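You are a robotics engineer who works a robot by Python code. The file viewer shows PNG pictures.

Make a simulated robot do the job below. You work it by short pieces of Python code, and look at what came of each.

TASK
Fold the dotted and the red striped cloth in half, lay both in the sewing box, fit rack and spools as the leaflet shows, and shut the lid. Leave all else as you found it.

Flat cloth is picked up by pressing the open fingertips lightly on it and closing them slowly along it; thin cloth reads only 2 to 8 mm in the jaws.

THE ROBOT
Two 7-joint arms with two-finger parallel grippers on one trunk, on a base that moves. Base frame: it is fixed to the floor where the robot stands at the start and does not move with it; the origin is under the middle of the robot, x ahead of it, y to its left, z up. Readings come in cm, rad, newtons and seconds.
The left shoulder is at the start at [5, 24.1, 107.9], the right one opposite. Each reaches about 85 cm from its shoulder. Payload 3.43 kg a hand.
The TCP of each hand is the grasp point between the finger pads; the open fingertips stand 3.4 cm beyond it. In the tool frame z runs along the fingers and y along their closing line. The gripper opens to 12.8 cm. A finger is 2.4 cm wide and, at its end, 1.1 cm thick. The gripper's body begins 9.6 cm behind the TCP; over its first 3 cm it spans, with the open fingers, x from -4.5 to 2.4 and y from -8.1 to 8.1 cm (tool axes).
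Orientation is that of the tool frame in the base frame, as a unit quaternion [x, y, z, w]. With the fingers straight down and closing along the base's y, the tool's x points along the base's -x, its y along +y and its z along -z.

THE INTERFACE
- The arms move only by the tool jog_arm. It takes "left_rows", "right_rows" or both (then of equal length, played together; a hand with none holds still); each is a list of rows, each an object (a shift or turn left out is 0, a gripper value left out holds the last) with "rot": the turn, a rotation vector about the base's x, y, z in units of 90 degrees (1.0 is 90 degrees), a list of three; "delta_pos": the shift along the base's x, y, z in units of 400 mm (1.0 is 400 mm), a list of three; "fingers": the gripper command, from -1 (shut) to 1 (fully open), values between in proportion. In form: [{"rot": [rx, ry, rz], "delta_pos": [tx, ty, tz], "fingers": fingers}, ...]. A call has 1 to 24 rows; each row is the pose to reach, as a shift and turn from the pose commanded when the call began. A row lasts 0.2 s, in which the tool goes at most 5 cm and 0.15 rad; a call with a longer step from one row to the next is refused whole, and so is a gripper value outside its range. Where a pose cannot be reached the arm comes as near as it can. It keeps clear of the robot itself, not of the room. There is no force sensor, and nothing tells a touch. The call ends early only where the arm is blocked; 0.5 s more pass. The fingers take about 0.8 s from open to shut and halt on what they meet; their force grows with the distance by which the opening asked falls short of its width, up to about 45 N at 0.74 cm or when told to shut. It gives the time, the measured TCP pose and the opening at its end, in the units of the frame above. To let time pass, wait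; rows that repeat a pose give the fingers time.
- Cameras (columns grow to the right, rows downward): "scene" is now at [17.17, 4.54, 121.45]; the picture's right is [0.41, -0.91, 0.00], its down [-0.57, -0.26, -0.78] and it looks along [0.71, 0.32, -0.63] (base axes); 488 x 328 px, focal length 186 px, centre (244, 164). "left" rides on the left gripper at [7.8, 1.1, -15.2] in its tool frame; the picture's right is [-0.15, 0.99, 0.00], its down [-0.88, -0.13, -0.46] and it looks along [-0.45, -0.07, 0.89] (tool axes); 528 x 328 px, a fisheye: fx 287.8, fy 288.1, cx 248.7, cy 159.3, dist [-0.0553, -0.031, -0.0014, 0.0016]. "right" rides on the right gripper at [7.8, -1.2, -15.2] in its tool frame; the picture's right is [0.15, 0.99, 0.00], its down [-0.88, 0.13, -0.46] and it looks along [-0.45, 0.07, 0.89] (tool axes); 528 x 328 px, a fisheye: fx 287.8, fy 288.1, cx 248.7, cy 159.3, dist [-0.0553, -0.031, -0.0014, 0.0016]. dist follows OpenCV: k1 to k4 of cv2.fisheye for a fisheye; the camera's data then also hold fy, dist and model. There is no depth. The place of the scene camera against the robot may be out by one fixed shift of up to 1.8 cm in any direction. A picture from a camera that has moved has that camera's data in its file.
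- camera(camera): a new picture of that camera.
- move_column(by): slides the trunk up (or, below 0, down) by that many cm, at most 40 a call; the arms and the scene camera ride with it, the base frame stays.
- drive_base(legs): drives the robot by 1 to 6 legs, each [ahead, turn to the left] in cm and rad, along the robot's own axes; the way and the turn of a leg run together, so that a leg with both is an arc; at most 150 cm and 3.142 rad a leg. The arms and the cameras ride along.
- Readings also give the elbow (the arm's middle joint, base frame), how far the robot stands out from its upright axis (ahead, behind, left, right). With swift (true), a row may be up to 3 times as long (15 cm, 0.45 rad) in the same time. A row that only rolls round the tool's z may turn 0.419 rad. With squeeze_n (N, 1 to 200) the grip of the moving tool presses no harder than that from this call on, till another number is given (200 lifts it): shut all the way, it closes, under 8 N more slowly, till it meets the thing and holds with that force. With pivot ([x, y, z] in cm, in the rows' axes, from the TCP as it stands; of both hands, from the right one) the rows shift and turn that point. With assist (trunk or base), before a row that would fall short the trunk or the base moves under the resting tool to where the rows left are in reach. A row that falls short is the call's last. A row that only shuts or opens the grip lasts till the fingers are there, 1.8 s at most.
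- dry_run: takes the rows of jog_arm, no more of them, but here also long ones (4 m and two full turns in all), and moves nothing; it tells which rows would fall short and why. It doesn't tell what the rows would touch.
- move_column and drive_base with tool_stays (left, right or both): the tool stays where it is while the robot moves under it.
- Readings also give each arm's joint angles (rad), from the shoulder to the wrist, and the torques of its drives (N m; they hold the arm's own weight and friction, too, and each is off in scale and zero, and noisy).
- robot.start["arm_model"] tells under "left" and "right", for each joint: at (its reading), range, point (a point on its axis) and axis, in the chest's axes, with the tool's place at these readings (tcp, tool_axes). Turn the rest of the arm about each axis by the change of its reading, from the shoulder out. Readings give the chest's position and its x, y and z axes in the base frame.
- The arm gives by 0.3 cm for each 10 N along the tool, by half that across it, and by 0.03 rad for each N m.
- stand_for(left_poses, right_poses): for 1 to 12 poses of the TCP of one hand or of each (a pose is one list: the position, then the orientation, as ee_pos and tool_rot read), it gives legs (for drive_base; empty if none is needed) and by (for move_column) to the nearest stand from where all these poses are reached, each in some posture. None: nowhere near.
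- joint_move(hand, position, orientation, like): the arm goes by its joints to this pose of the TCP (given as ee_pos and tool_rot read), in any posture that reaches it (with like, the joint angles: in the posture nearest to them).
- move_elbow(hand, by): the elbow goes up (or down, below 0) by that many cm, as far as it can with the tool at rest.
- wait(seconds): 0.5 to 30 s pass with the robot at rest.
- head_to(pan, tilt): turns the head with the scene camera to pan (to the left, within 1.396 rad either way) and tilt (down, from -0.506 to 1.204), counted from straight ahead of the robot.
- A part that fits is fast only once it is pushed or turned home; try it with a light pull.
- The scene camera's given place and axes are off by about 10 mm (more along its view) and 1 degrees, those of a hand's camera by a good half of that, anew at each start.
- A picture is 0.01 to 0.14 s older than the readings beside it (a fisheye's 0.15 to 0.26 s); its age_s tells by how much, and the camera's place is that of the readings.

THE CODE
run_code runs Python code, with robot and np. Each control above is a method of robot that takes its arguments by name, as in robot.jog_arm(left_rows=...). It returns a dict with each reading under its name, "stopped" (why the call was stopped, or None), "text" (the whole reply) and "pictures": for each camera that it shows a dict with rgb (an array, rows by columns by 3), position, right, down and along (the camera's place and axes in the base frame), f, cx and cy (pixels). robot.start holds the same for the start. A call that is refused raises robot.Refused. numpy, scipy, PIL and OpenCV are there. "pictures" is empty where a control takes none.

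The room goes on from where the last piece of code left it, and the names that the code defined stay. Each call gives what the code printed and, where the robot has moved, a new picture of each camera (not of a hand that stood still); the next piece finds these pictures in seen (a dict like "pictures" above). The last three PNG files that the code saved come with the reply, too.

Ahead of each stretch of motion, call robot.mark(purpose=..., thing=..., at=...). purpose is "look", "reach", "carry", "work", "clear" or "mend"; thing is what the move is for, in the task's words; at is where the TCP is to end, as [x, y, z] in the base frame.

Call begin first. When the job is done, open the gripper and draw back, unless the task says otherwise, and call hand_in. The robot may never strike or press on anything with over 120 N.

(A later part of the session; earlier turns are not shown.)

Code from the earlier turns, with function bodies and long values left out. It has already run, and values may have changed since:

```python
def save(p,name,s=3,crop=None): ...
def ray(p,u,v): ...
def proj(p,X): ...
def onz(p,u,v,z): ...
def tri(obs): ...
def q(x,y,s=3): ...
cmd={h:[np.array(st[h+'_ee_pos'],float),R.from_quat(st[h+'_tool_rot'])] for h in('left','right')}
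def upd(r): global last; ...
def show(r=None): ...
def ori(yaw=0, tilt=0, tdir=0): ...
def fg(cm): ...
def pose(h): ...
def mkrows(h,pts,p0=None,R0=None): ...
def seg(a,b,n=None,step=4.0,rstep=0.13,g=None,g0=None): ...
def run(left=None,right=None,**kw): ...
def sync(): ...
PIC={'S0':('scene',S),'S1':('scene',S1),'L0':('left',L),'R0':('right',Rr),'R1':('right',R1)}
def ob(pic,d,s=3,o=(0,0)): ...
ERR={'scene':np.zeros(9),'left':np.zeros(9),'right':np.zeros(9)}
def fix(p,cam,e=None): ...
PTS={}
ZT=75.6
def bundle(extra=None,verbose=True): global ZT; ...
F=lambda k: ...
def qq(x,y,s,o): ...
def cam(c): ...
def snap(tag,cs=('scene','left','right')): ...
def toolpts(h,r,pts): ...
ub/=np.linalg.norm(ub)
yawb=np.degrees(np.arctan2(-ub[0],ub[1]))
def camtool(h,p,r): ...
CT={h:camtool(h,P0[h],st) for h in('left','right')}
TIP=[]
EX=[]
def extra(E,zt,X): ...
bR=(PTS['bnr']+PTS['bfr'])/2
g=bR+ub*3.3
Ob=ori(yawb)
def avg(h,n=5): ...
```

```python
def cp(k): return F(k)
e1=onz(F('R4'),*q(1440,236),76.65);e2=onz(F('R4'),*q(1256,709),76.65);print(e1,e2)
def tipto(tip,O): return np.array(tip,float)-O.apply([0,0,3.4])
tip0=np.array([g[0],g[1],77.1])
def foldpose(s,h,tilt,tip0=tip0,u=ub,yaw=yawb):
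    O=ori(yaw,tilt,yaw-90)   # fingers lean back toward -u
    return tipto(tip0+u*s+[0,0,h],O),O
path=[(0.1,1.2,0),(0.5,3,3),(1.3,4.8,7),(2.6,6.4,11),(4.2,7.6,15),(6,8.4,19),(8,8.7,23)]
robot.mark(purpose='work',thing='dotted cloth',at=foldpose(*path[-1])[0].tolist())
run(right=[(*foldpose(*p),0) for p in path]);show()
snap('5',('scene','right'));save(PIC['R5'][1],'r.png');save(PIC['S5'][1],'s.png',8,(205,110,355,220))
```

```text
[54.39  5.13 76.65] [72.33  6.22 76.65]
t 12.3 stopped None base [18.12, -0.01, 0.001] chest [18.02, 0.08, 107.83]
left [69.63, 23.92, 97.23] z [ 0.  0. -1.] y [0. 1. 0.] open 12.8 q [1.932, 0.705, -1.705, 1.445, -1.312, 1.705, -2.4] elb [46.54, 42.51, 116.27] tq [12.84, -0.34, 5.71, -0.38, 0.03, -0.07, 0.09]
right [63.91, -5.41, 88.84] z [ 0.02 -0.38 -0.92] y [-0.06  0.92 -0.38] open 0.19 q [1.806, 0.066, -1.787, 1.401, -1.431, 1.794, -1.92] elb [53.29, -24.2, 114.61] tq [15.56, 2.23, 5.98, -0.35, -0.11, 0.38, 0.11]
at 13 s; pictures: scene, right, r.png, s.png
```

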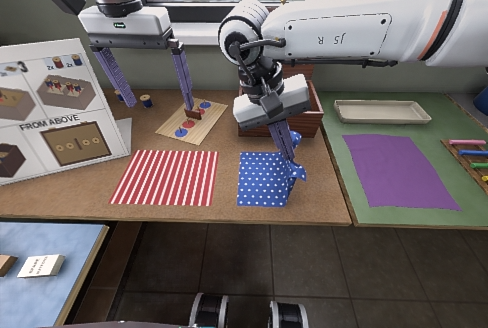

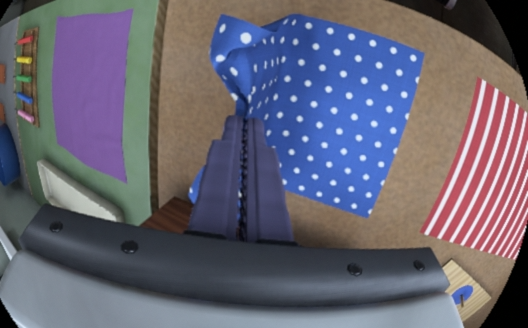

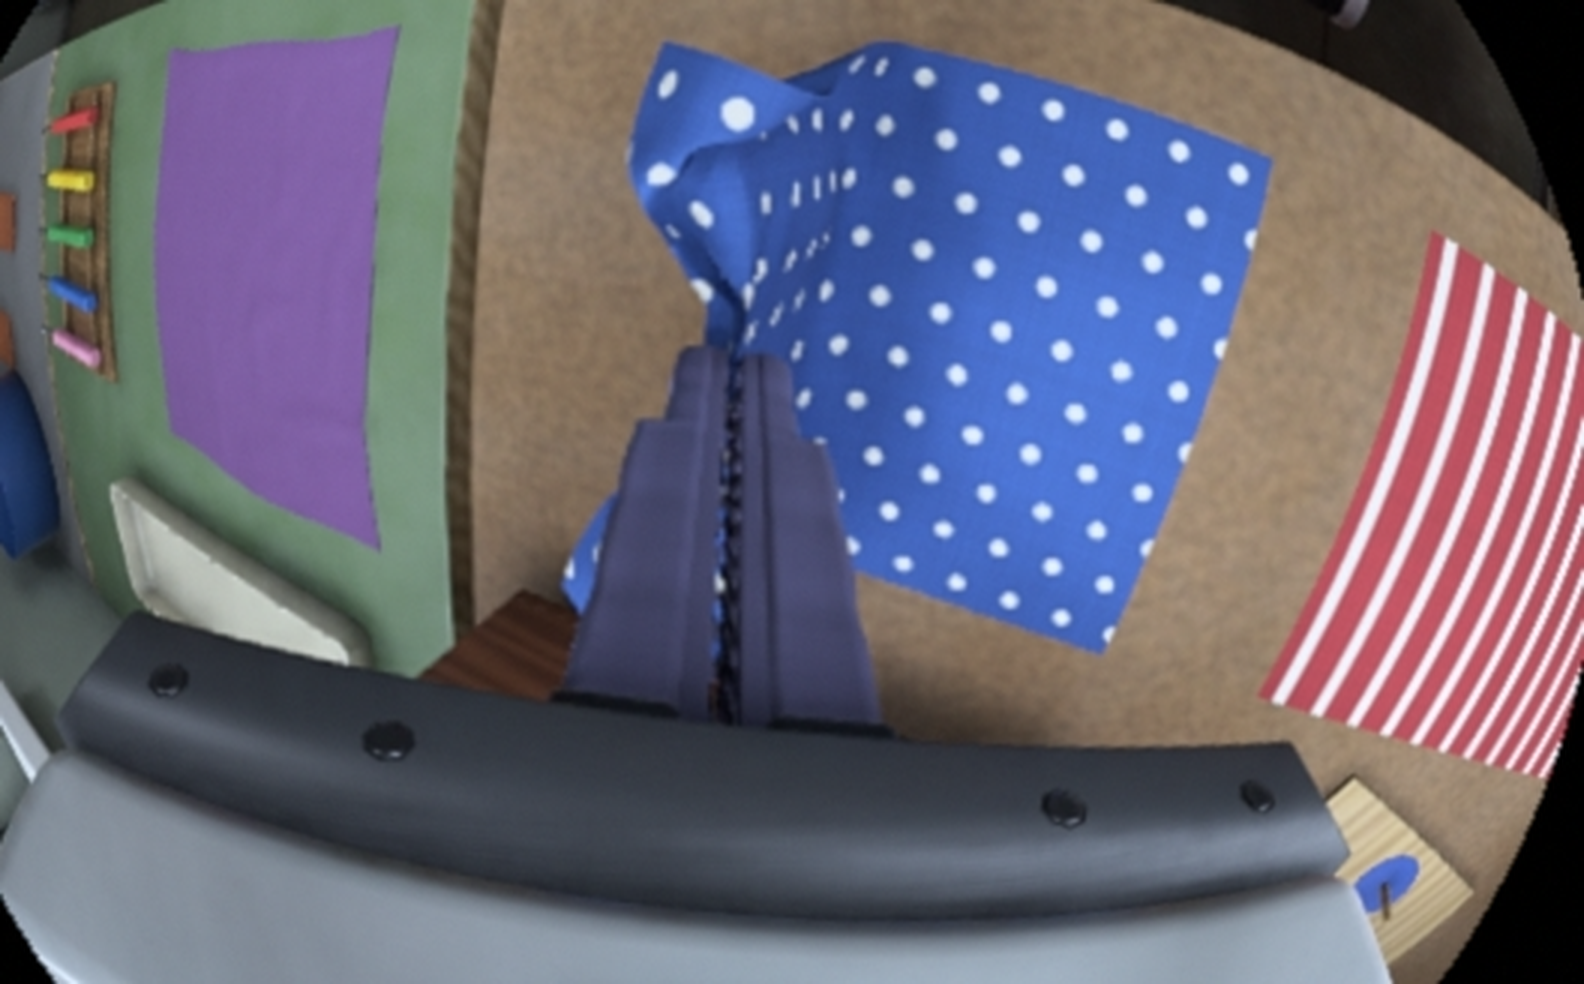

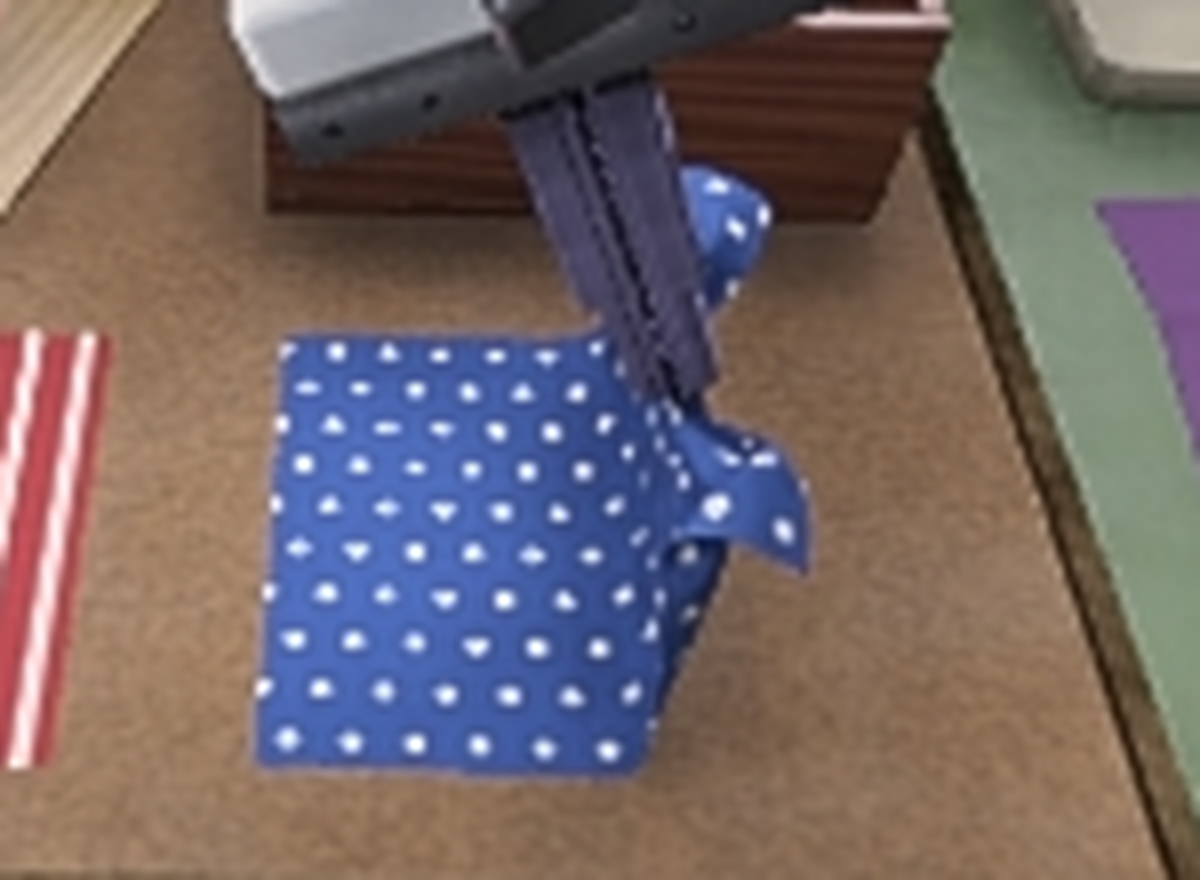

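```python
path=[(9.6,8.4,27),(11.2,7.6,31),(12.6,6.4,35),(13.6,5,38),(14.3,3.5,40),(14.6,2.2,42)]
rp=[(*foldpose(*p),0) for p in path]
rR=(PTS['rnr']+PTS['rfr'])/2;rL=(PTS['rnl']+PTS['rfl'])/2
ur=(rR-rL);ur[2]=0;ur/=np.linalg.norm(ur);yawr=np.degrees(np.arctan2(ur[0],-ur[1]));print(rL,rR,ur,yawr)
lp=seg(cmd['left'],([60.5,39,97.3],ori(yawr)),n=5,g=5,g0=12.8)
lp=lp+[lp[-1]]
d=robot.dry_run(left_rows=mkrows('left',lp),right_rows=mkrows('right',rp));print(d['text'])
```

```text
[61.01 38.01 76.65] [62.67 12.09 76.68] [ 0.06 -1.    0.  ] 3.683465283325478
right hand would fall short: row 4, 5, 6 (row 4: the arm would meet the robot's body; short by 1.4 cm and 0.035 rad; no clear posture reaches the last pose from here; it does with the tool turned by [0.262, 0.017, 0.0] rad about the base axes; with assist the robot looks for a place from which the rows are in reach)
at 13 s; pictures: scene
```

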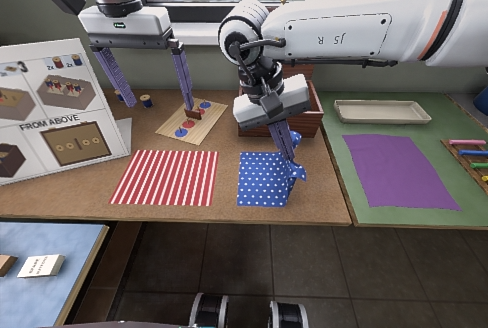

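```python
for T in (36,33,30):
    path=[(9.6,8.4,23+(T-23)*.25),(11.2,7.6,23+(T-23)*.5),(12.6,6.4,23+(T-23)*.7),(13.6,5,23+(T-23)*.85),(14.3,3.5,T),(14.6,2.2,T)]
    rp=[(*foldpose(*p),0) for p in path]
    d=robot.dry_run(left_rows=mkrows('left',lp),right_rows=mkrows('right',rp));print(T,d['text'])
```

```text
36 right hand would fall short: row 5, 6 (row 5: the arm would meet the robot's body; short by 1.7 cm and 0.035 rad; no clear posture reaches the last pose from here; it does with the base 10.0 cm ahead and 0.0 to the left; it does with the tool turned by [0.262, 0.017, 0.0] rad about the base axes; with assist the robot looks for a place from which the rows are in reach)
33 every row is in reach
30 every row is in reach
at 13 s; pictures: scene
```

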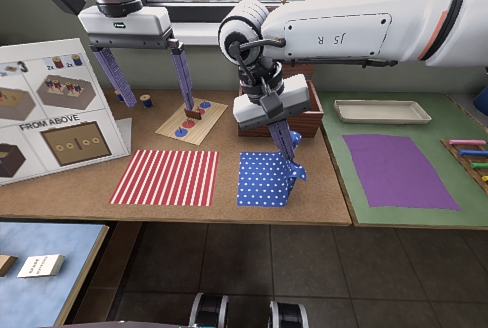

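```python
T=31
path=[(9.6,8.4,25),(11.2,7.6,27),(12.6,6.4,29),(13.6,5,30),(14.3,3.5,T),(14.6,2.2,T)]
rp=[(*foldpose(*p),0) for p in path]
robot.mark(purpose='work',thing='dotted cloth',at=rp[-1][0].tolist())
run(left=lp,right=rp);show()
snap('6');save(PIC['R6'][1],'r.png');save(PIC['S6'][1],'s.png',8,(195,110,345,220));save(PIC['L6'][1],'l.png')
```

```text
t 14.6 stopped None base [18.12, -0.01, 0.001] chest [18.03, -0.03, 107.74]
left [60.51, 39.15, 97.45] z [-0. -0. -1.] y [-0.06  1.   -0.  ] open 5.02 q [1.995, 1.21, -1.676, 1.731, -1.368, 1.836, -2.534] elb [34.58, 52.48, 112.76] tq [8.27, -3.57, 5.58, -0.47, -0.13, 0.05, 0.15]
right [63.49, 1.74, 82.12] z [ 0.03 -0.51 -0.86] y [-0.06  0.86 -0.51] open 0.19 q [1.689, -0.305, -1.957, 1.025, -1.442, 1.782, -1.944] elb [52.05, -13.07, 110.39] tq [14.59, 2.66, 4.65, -0.69, -0.25, 0.54, 0.06]
at 15 s; pictures: scene, right, left, r.png, s.png, l.png
```

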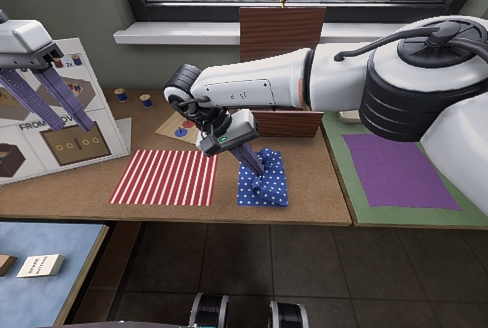

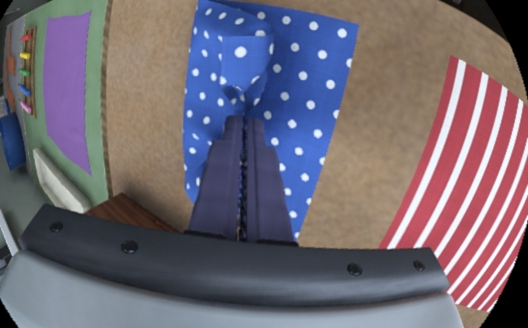

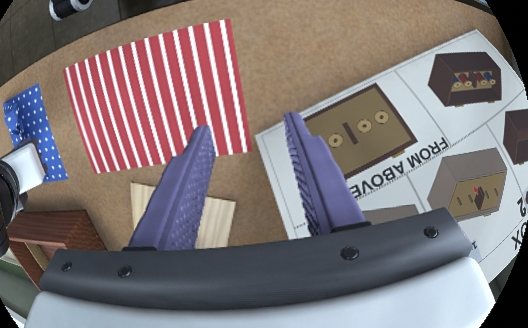

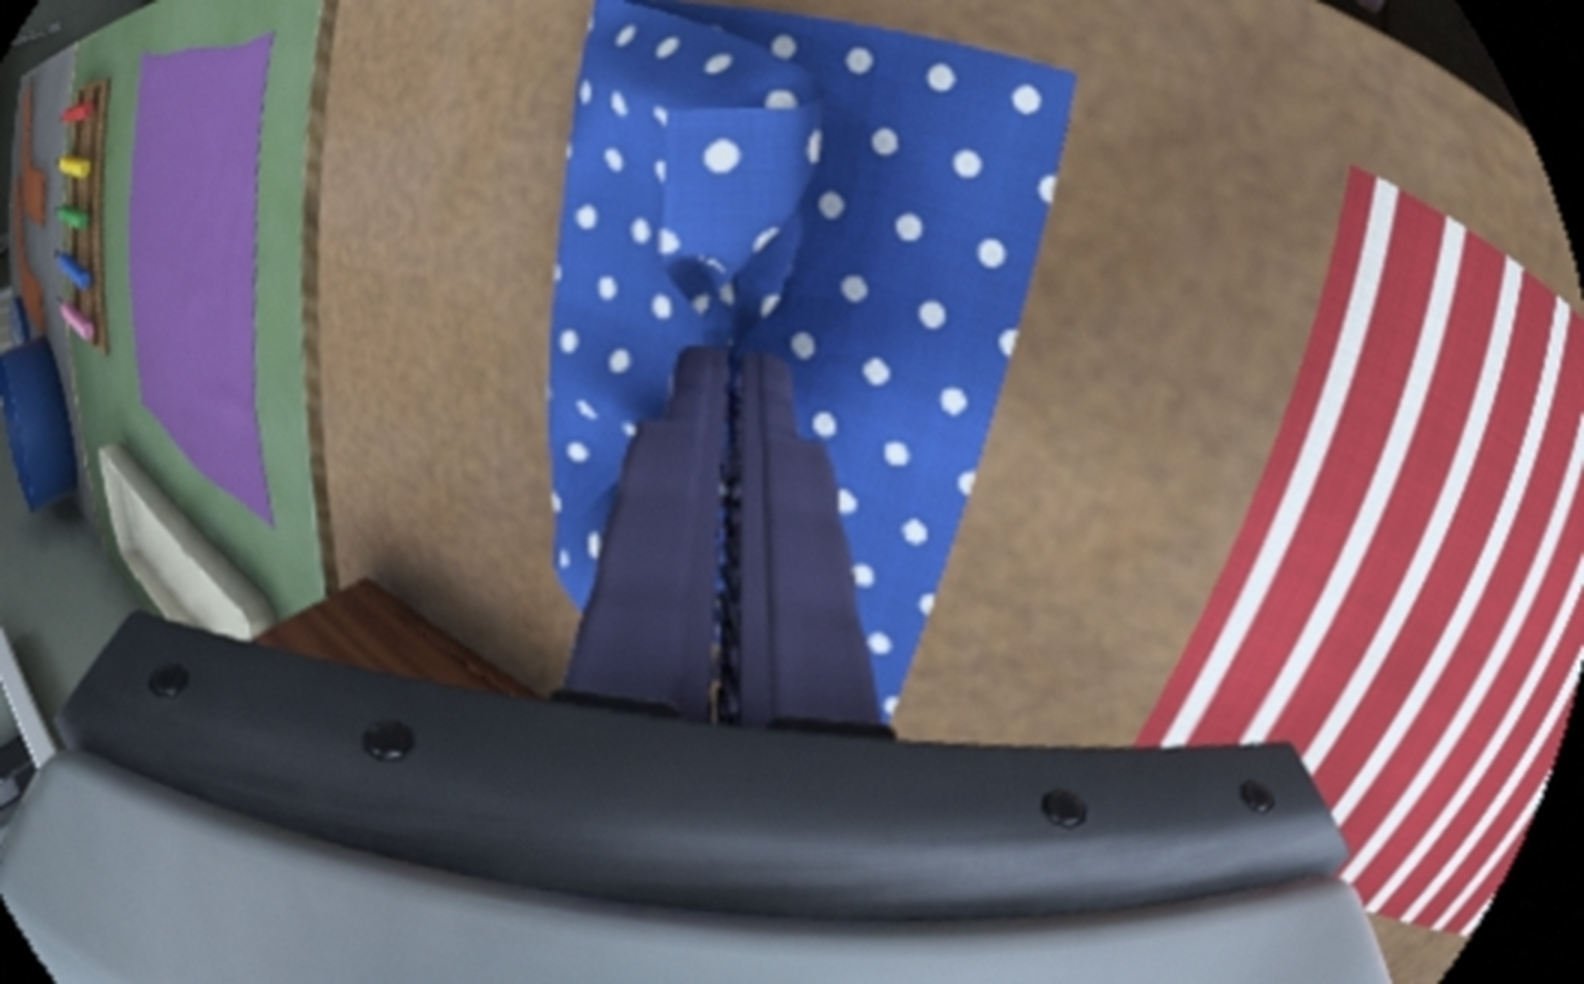

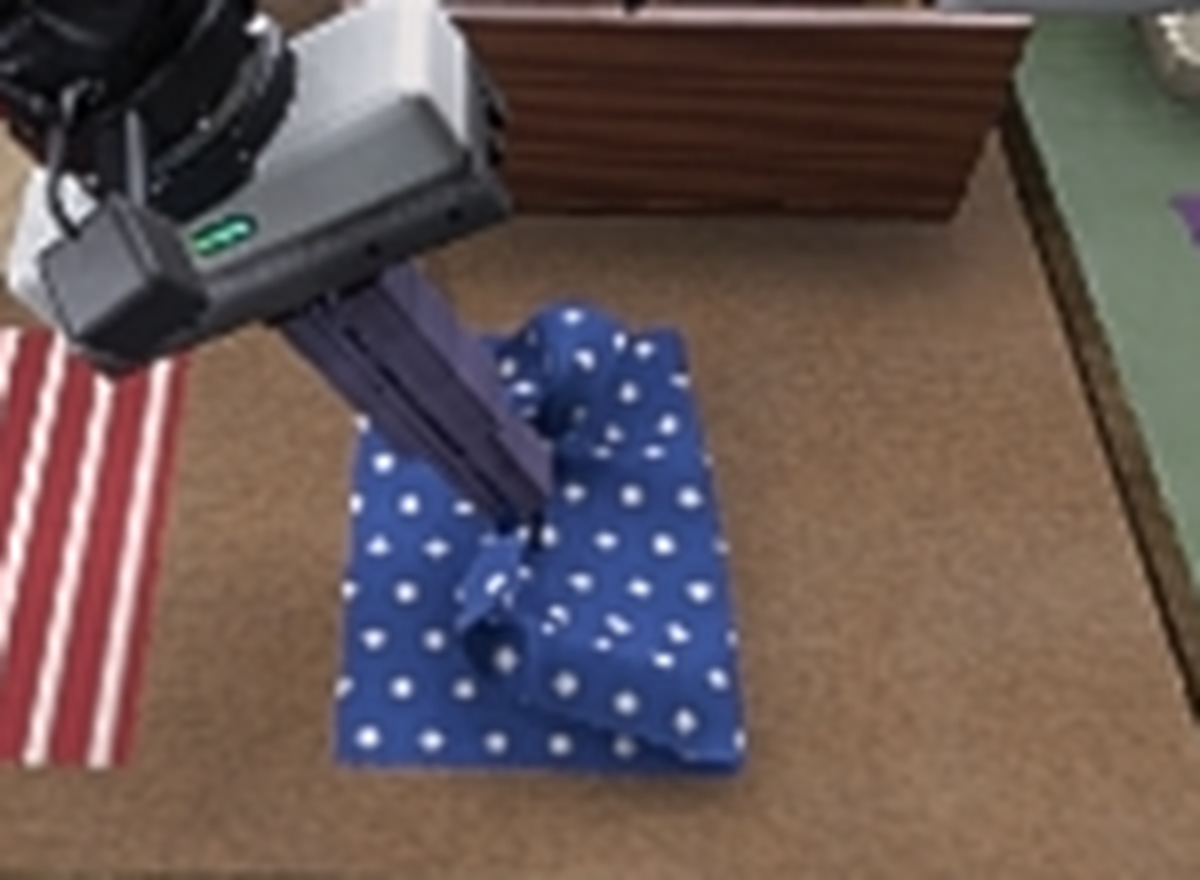

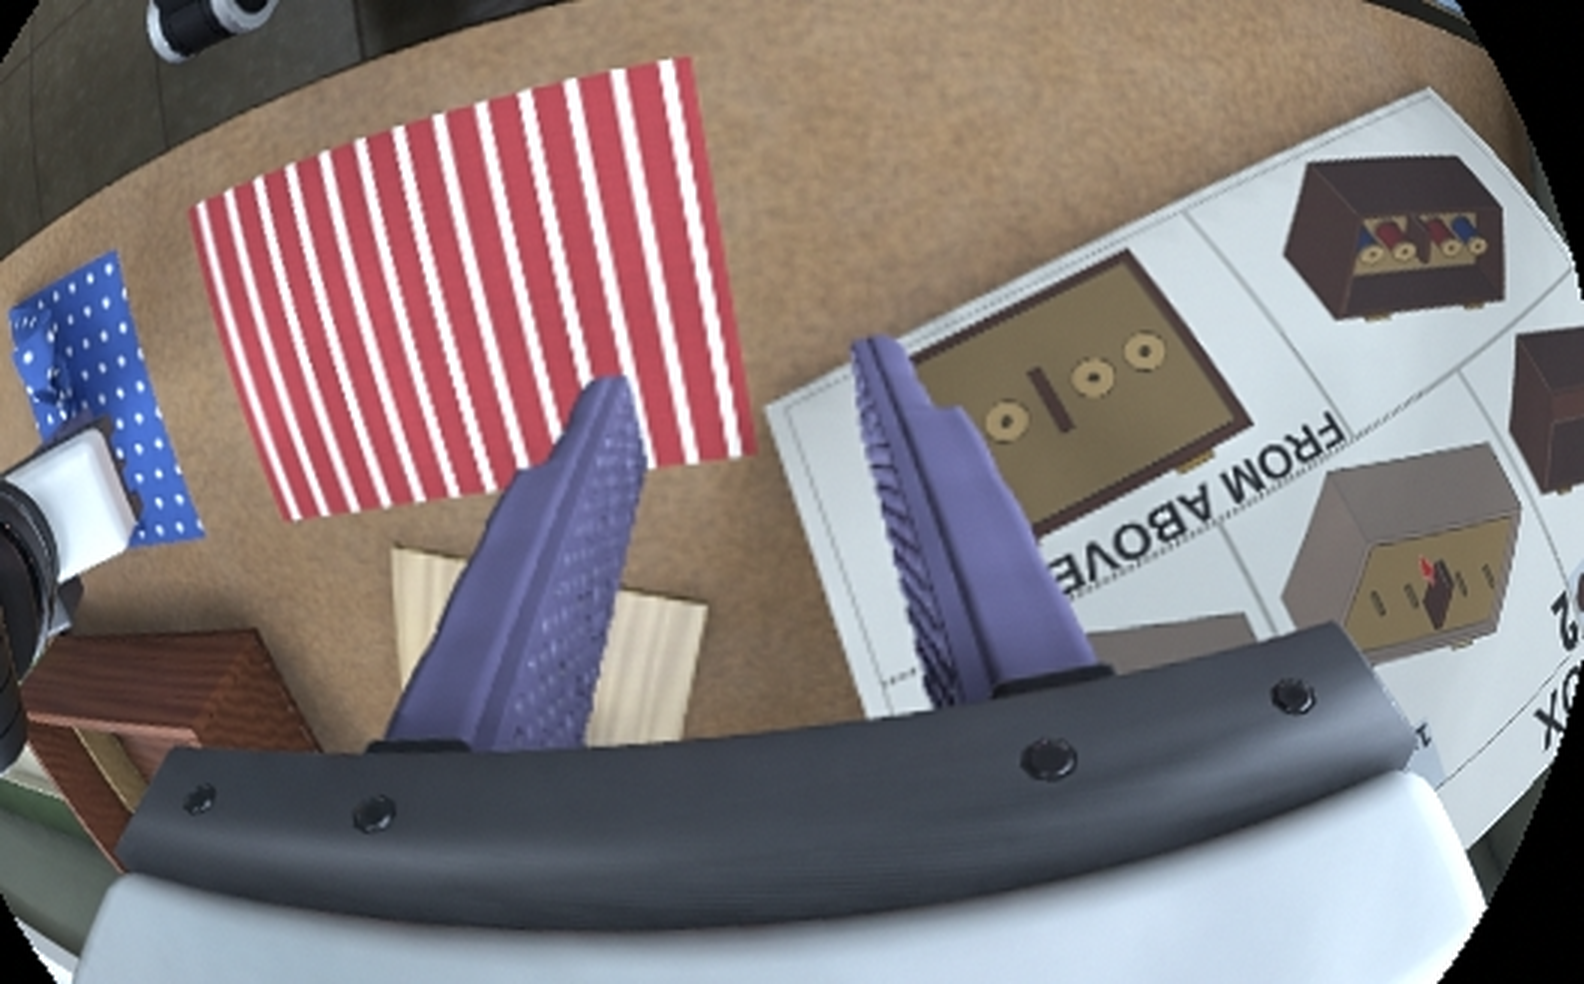

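```python
rp=[(*foldpose(14.6,2.3,31),1.5),(*foldpose(14.8,2.6,29),3),(*foldpose(15.2,2.8,27),4)]
robot.mark(purpose='clear',thing='dotted cloth',at=rp[-1][0].tolist())
run(right=rp);show()
snap('7');save(PIC['R7'][1],'r.png');save(PIC['S7'][1],'s.png',8,(195,110,345,220))
```

```text
t 16.4 stopped None base [18.12, -0.01, 0.001] chest [18.04, -0.03, 107.74]
left [60.53, 39.14, 97.43] z [-0. -0. -1.] y [-0.06  1.   -0.  ] open 5.02 q [1.995, 1.208, -1.677, 1.73, -1.368, 1.836, -2.534] elb [34.8, 52.03, 112.56] tq [8.84, -2.73, 5.76, -0.17, -0.07, -0.07, 0.07]
right [63.49, 2.15, 82.9] z [ 0.03 -0.45 -0.89] y [-0.06  0.89 -0.45] open 3.98 q [1.71, -0.257, -1.916, 1.08, -1.429, 1.747, -1.932] elb [52.3, -14.64, 111.09] tq [14.29, 1.89, 4.87, -0.92, -0.13, 0.49, 0.07]
at 16 s; pictures: scene, right, r.png, s.png
```

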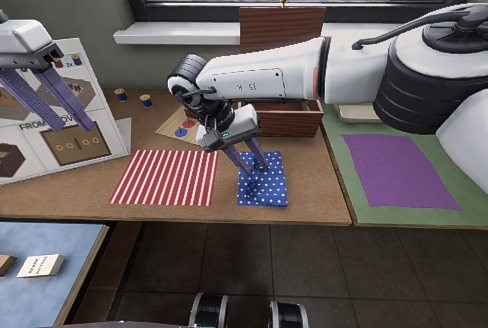

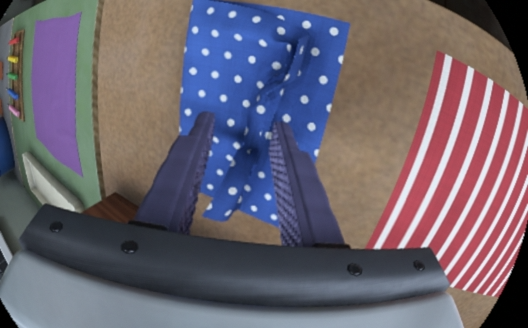

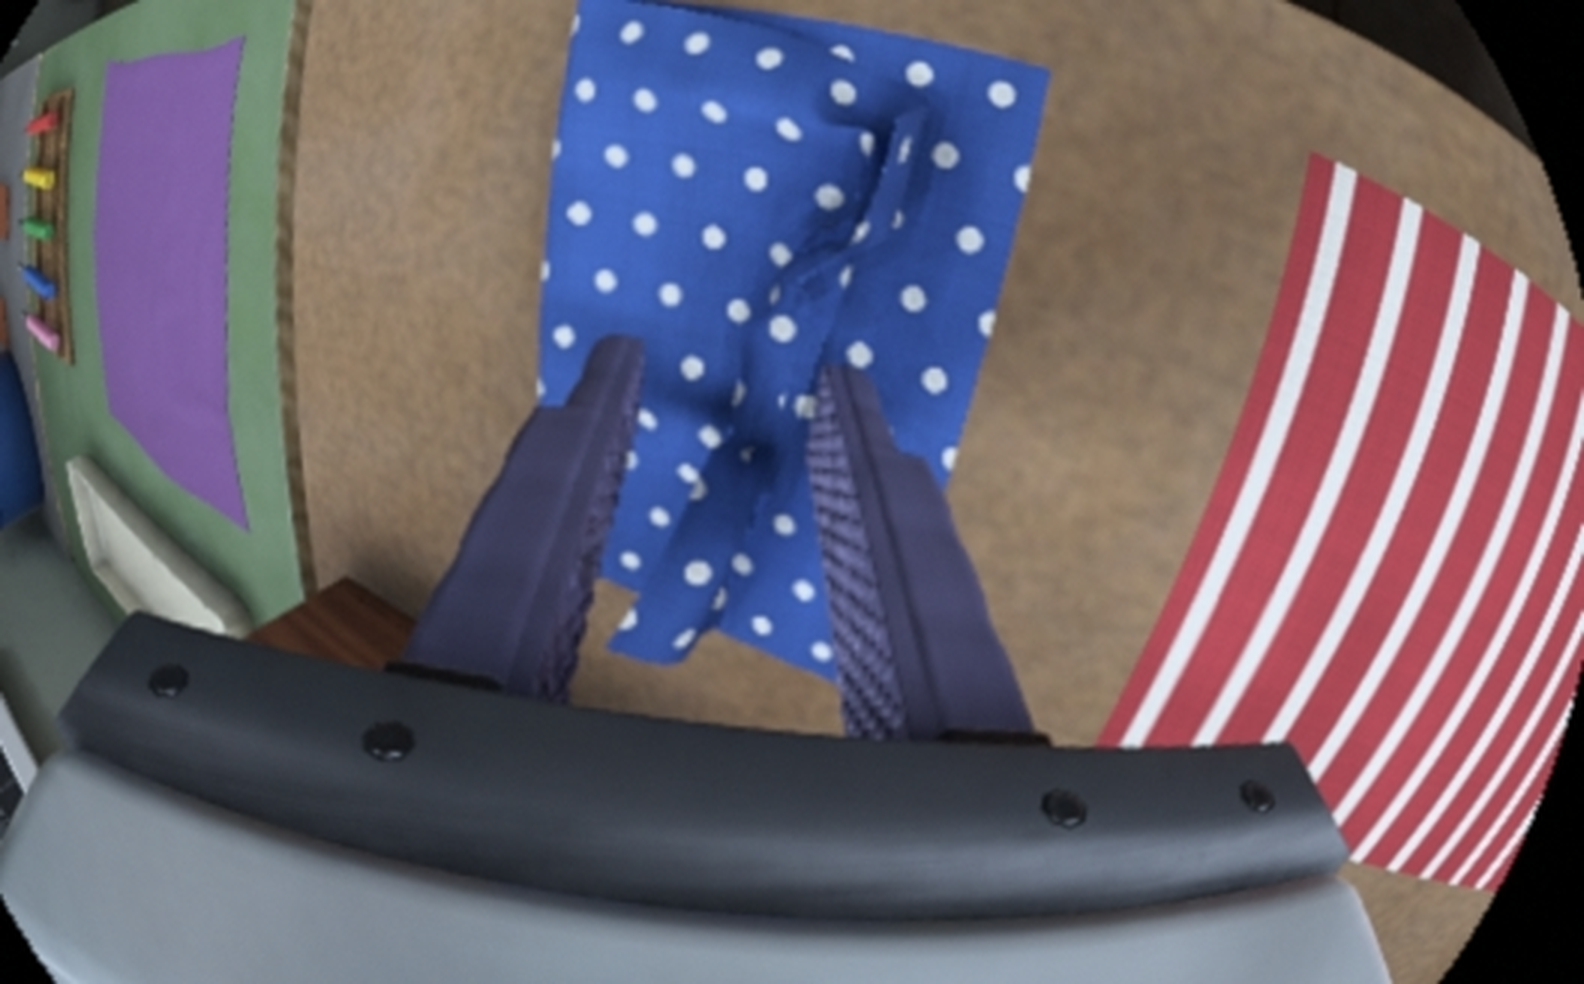

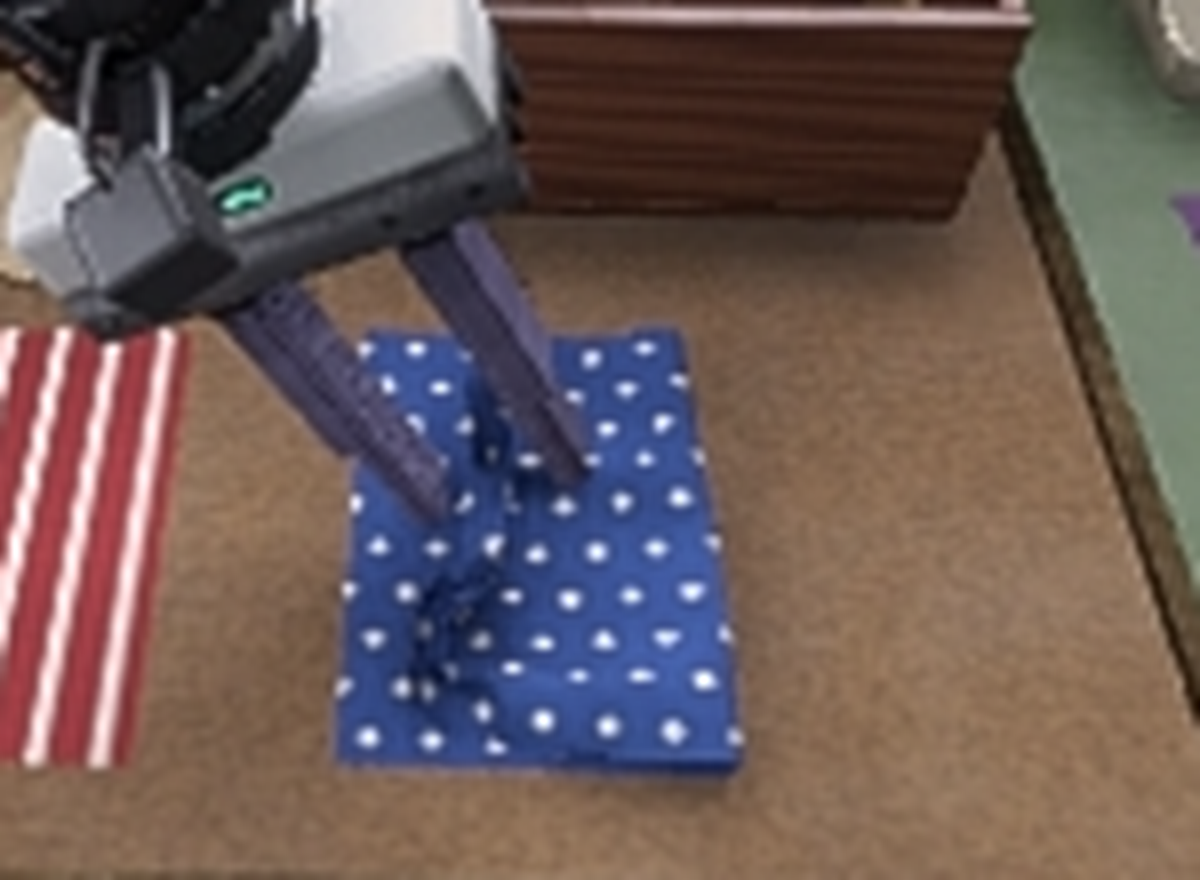

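```python
rp=[(*foldpose(*p),5) for p in [(15.8,2.3,21),(16.8,1.7,15),(18,1.2,9),(19.5,0.9,4),(21,0.8,0),(22.3,0.9,0),(23.3,1.8,0),(23.8,4,0),(23.5,7.5,0)]]
robot.mark(purpose='work',thing='dotted cloth',at=rp[-1][0].tolist())
run(right=rp);show()
snap('8');save(PIC['R8'][1],'r.png');save(PIC['S8'][1],'s.png',8,(195,110,345,220))
```

```text
t 18.7 stopped None base [18.12, -0.01, 0.001] chest [17.98, 0.11, 107.83]
left [60.55, 39.14, 97.4] z [-0.01 -0.   -1.  ] y [-0.06  1.   -0.  ] open 5.02 q [1.991, 1.21, -1.677, 1.733, -1.37, 1.833, -2.534] elb [35.01, 52.54, 112.86] tq [9.15, -2.47, 6.06, -0.34, 0.03, -0.05, 0.09]
right [62.94, 8.75, 87.75] z [-0. -0. -1.] y [-0.07  1.    0.  ] open 4.99 q [1.752, -0.086, -1.695, 1.239, -1.353, 1.503, -1.902] elb [53.26, -19.51, 113.28] tq [14.47, 1.5, 6.03, -0.69, 0.12, 0.08, 0.05]
at 19 s; pictures: scene, right, r.png, s.png
```

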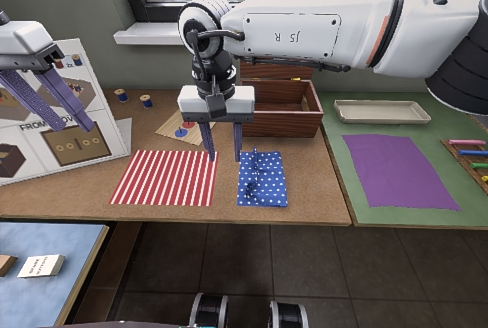

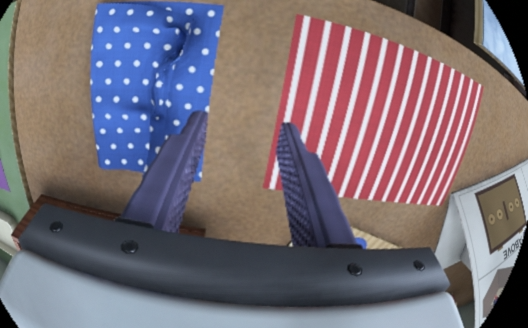

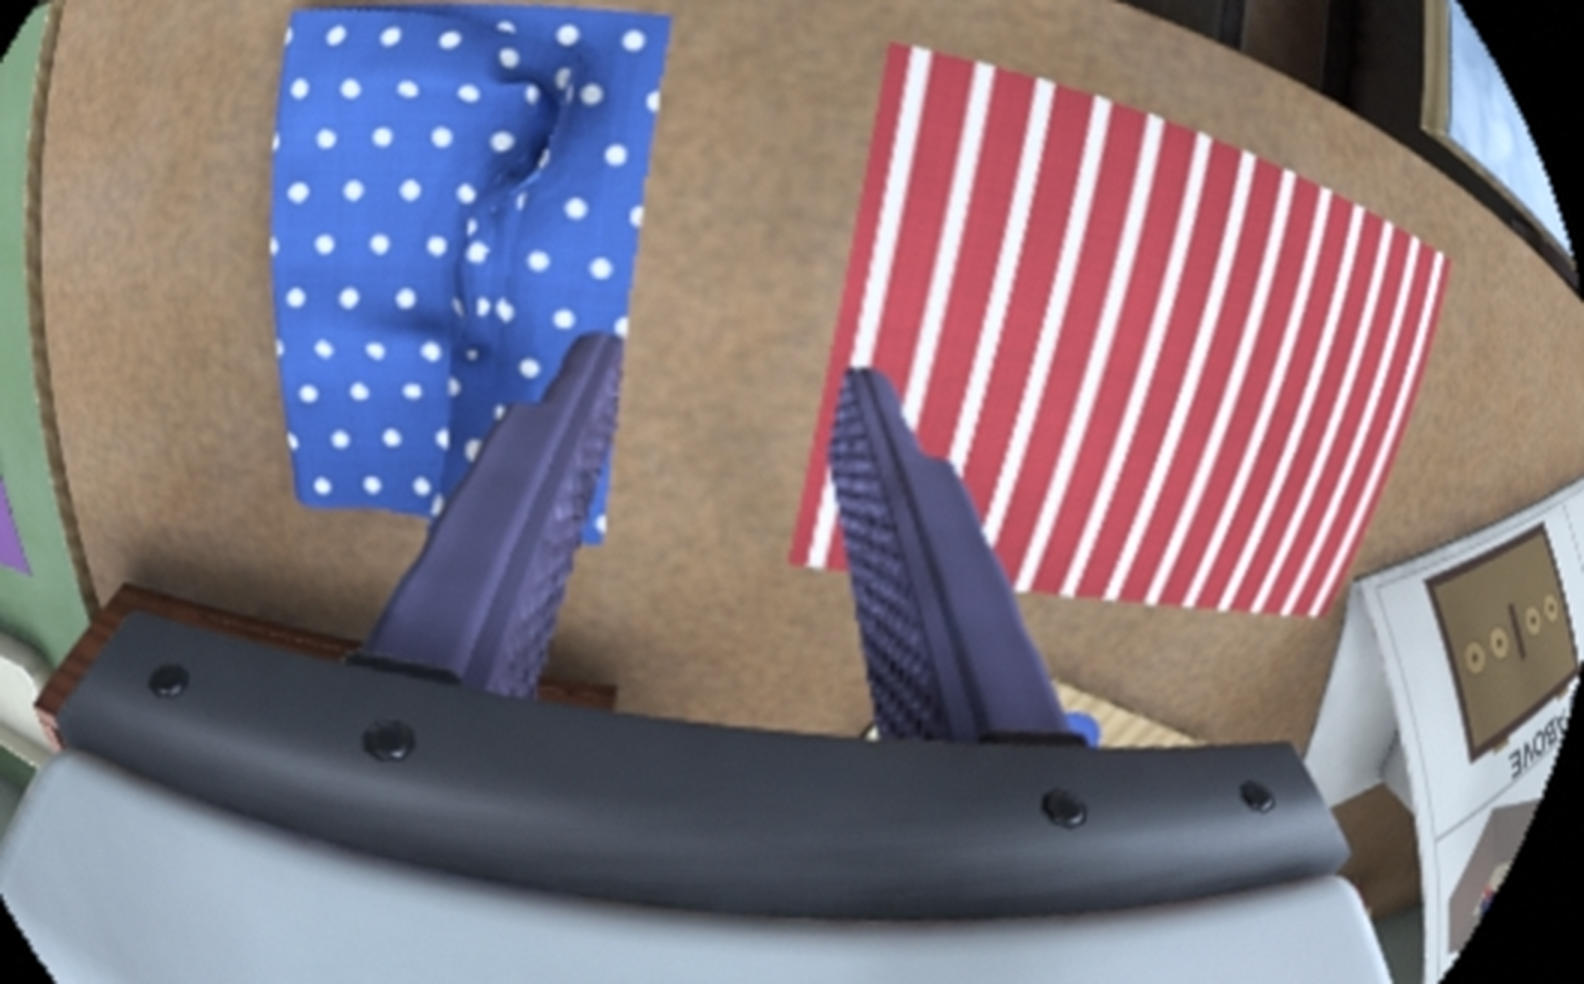

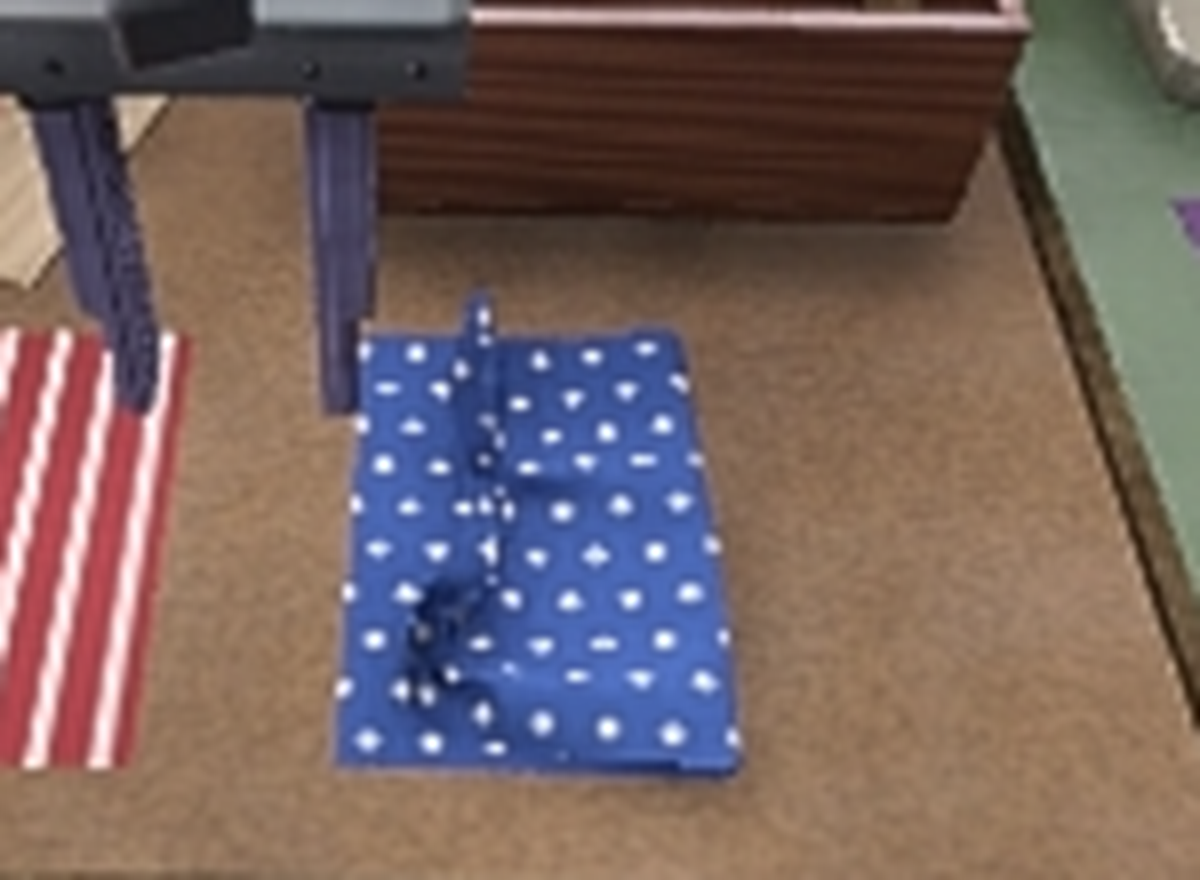

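```python
save(PIC['R8'][1],'a.png',7,(85,0,235,190))
save(PIC['R7'][1],'b.png',6,(170,0,360,230))
save(PIC['L8'][1],'c.png',10,(0,75,80,190))
```

```text
at 19 s; pictures: a.png, b.png, c.png
```

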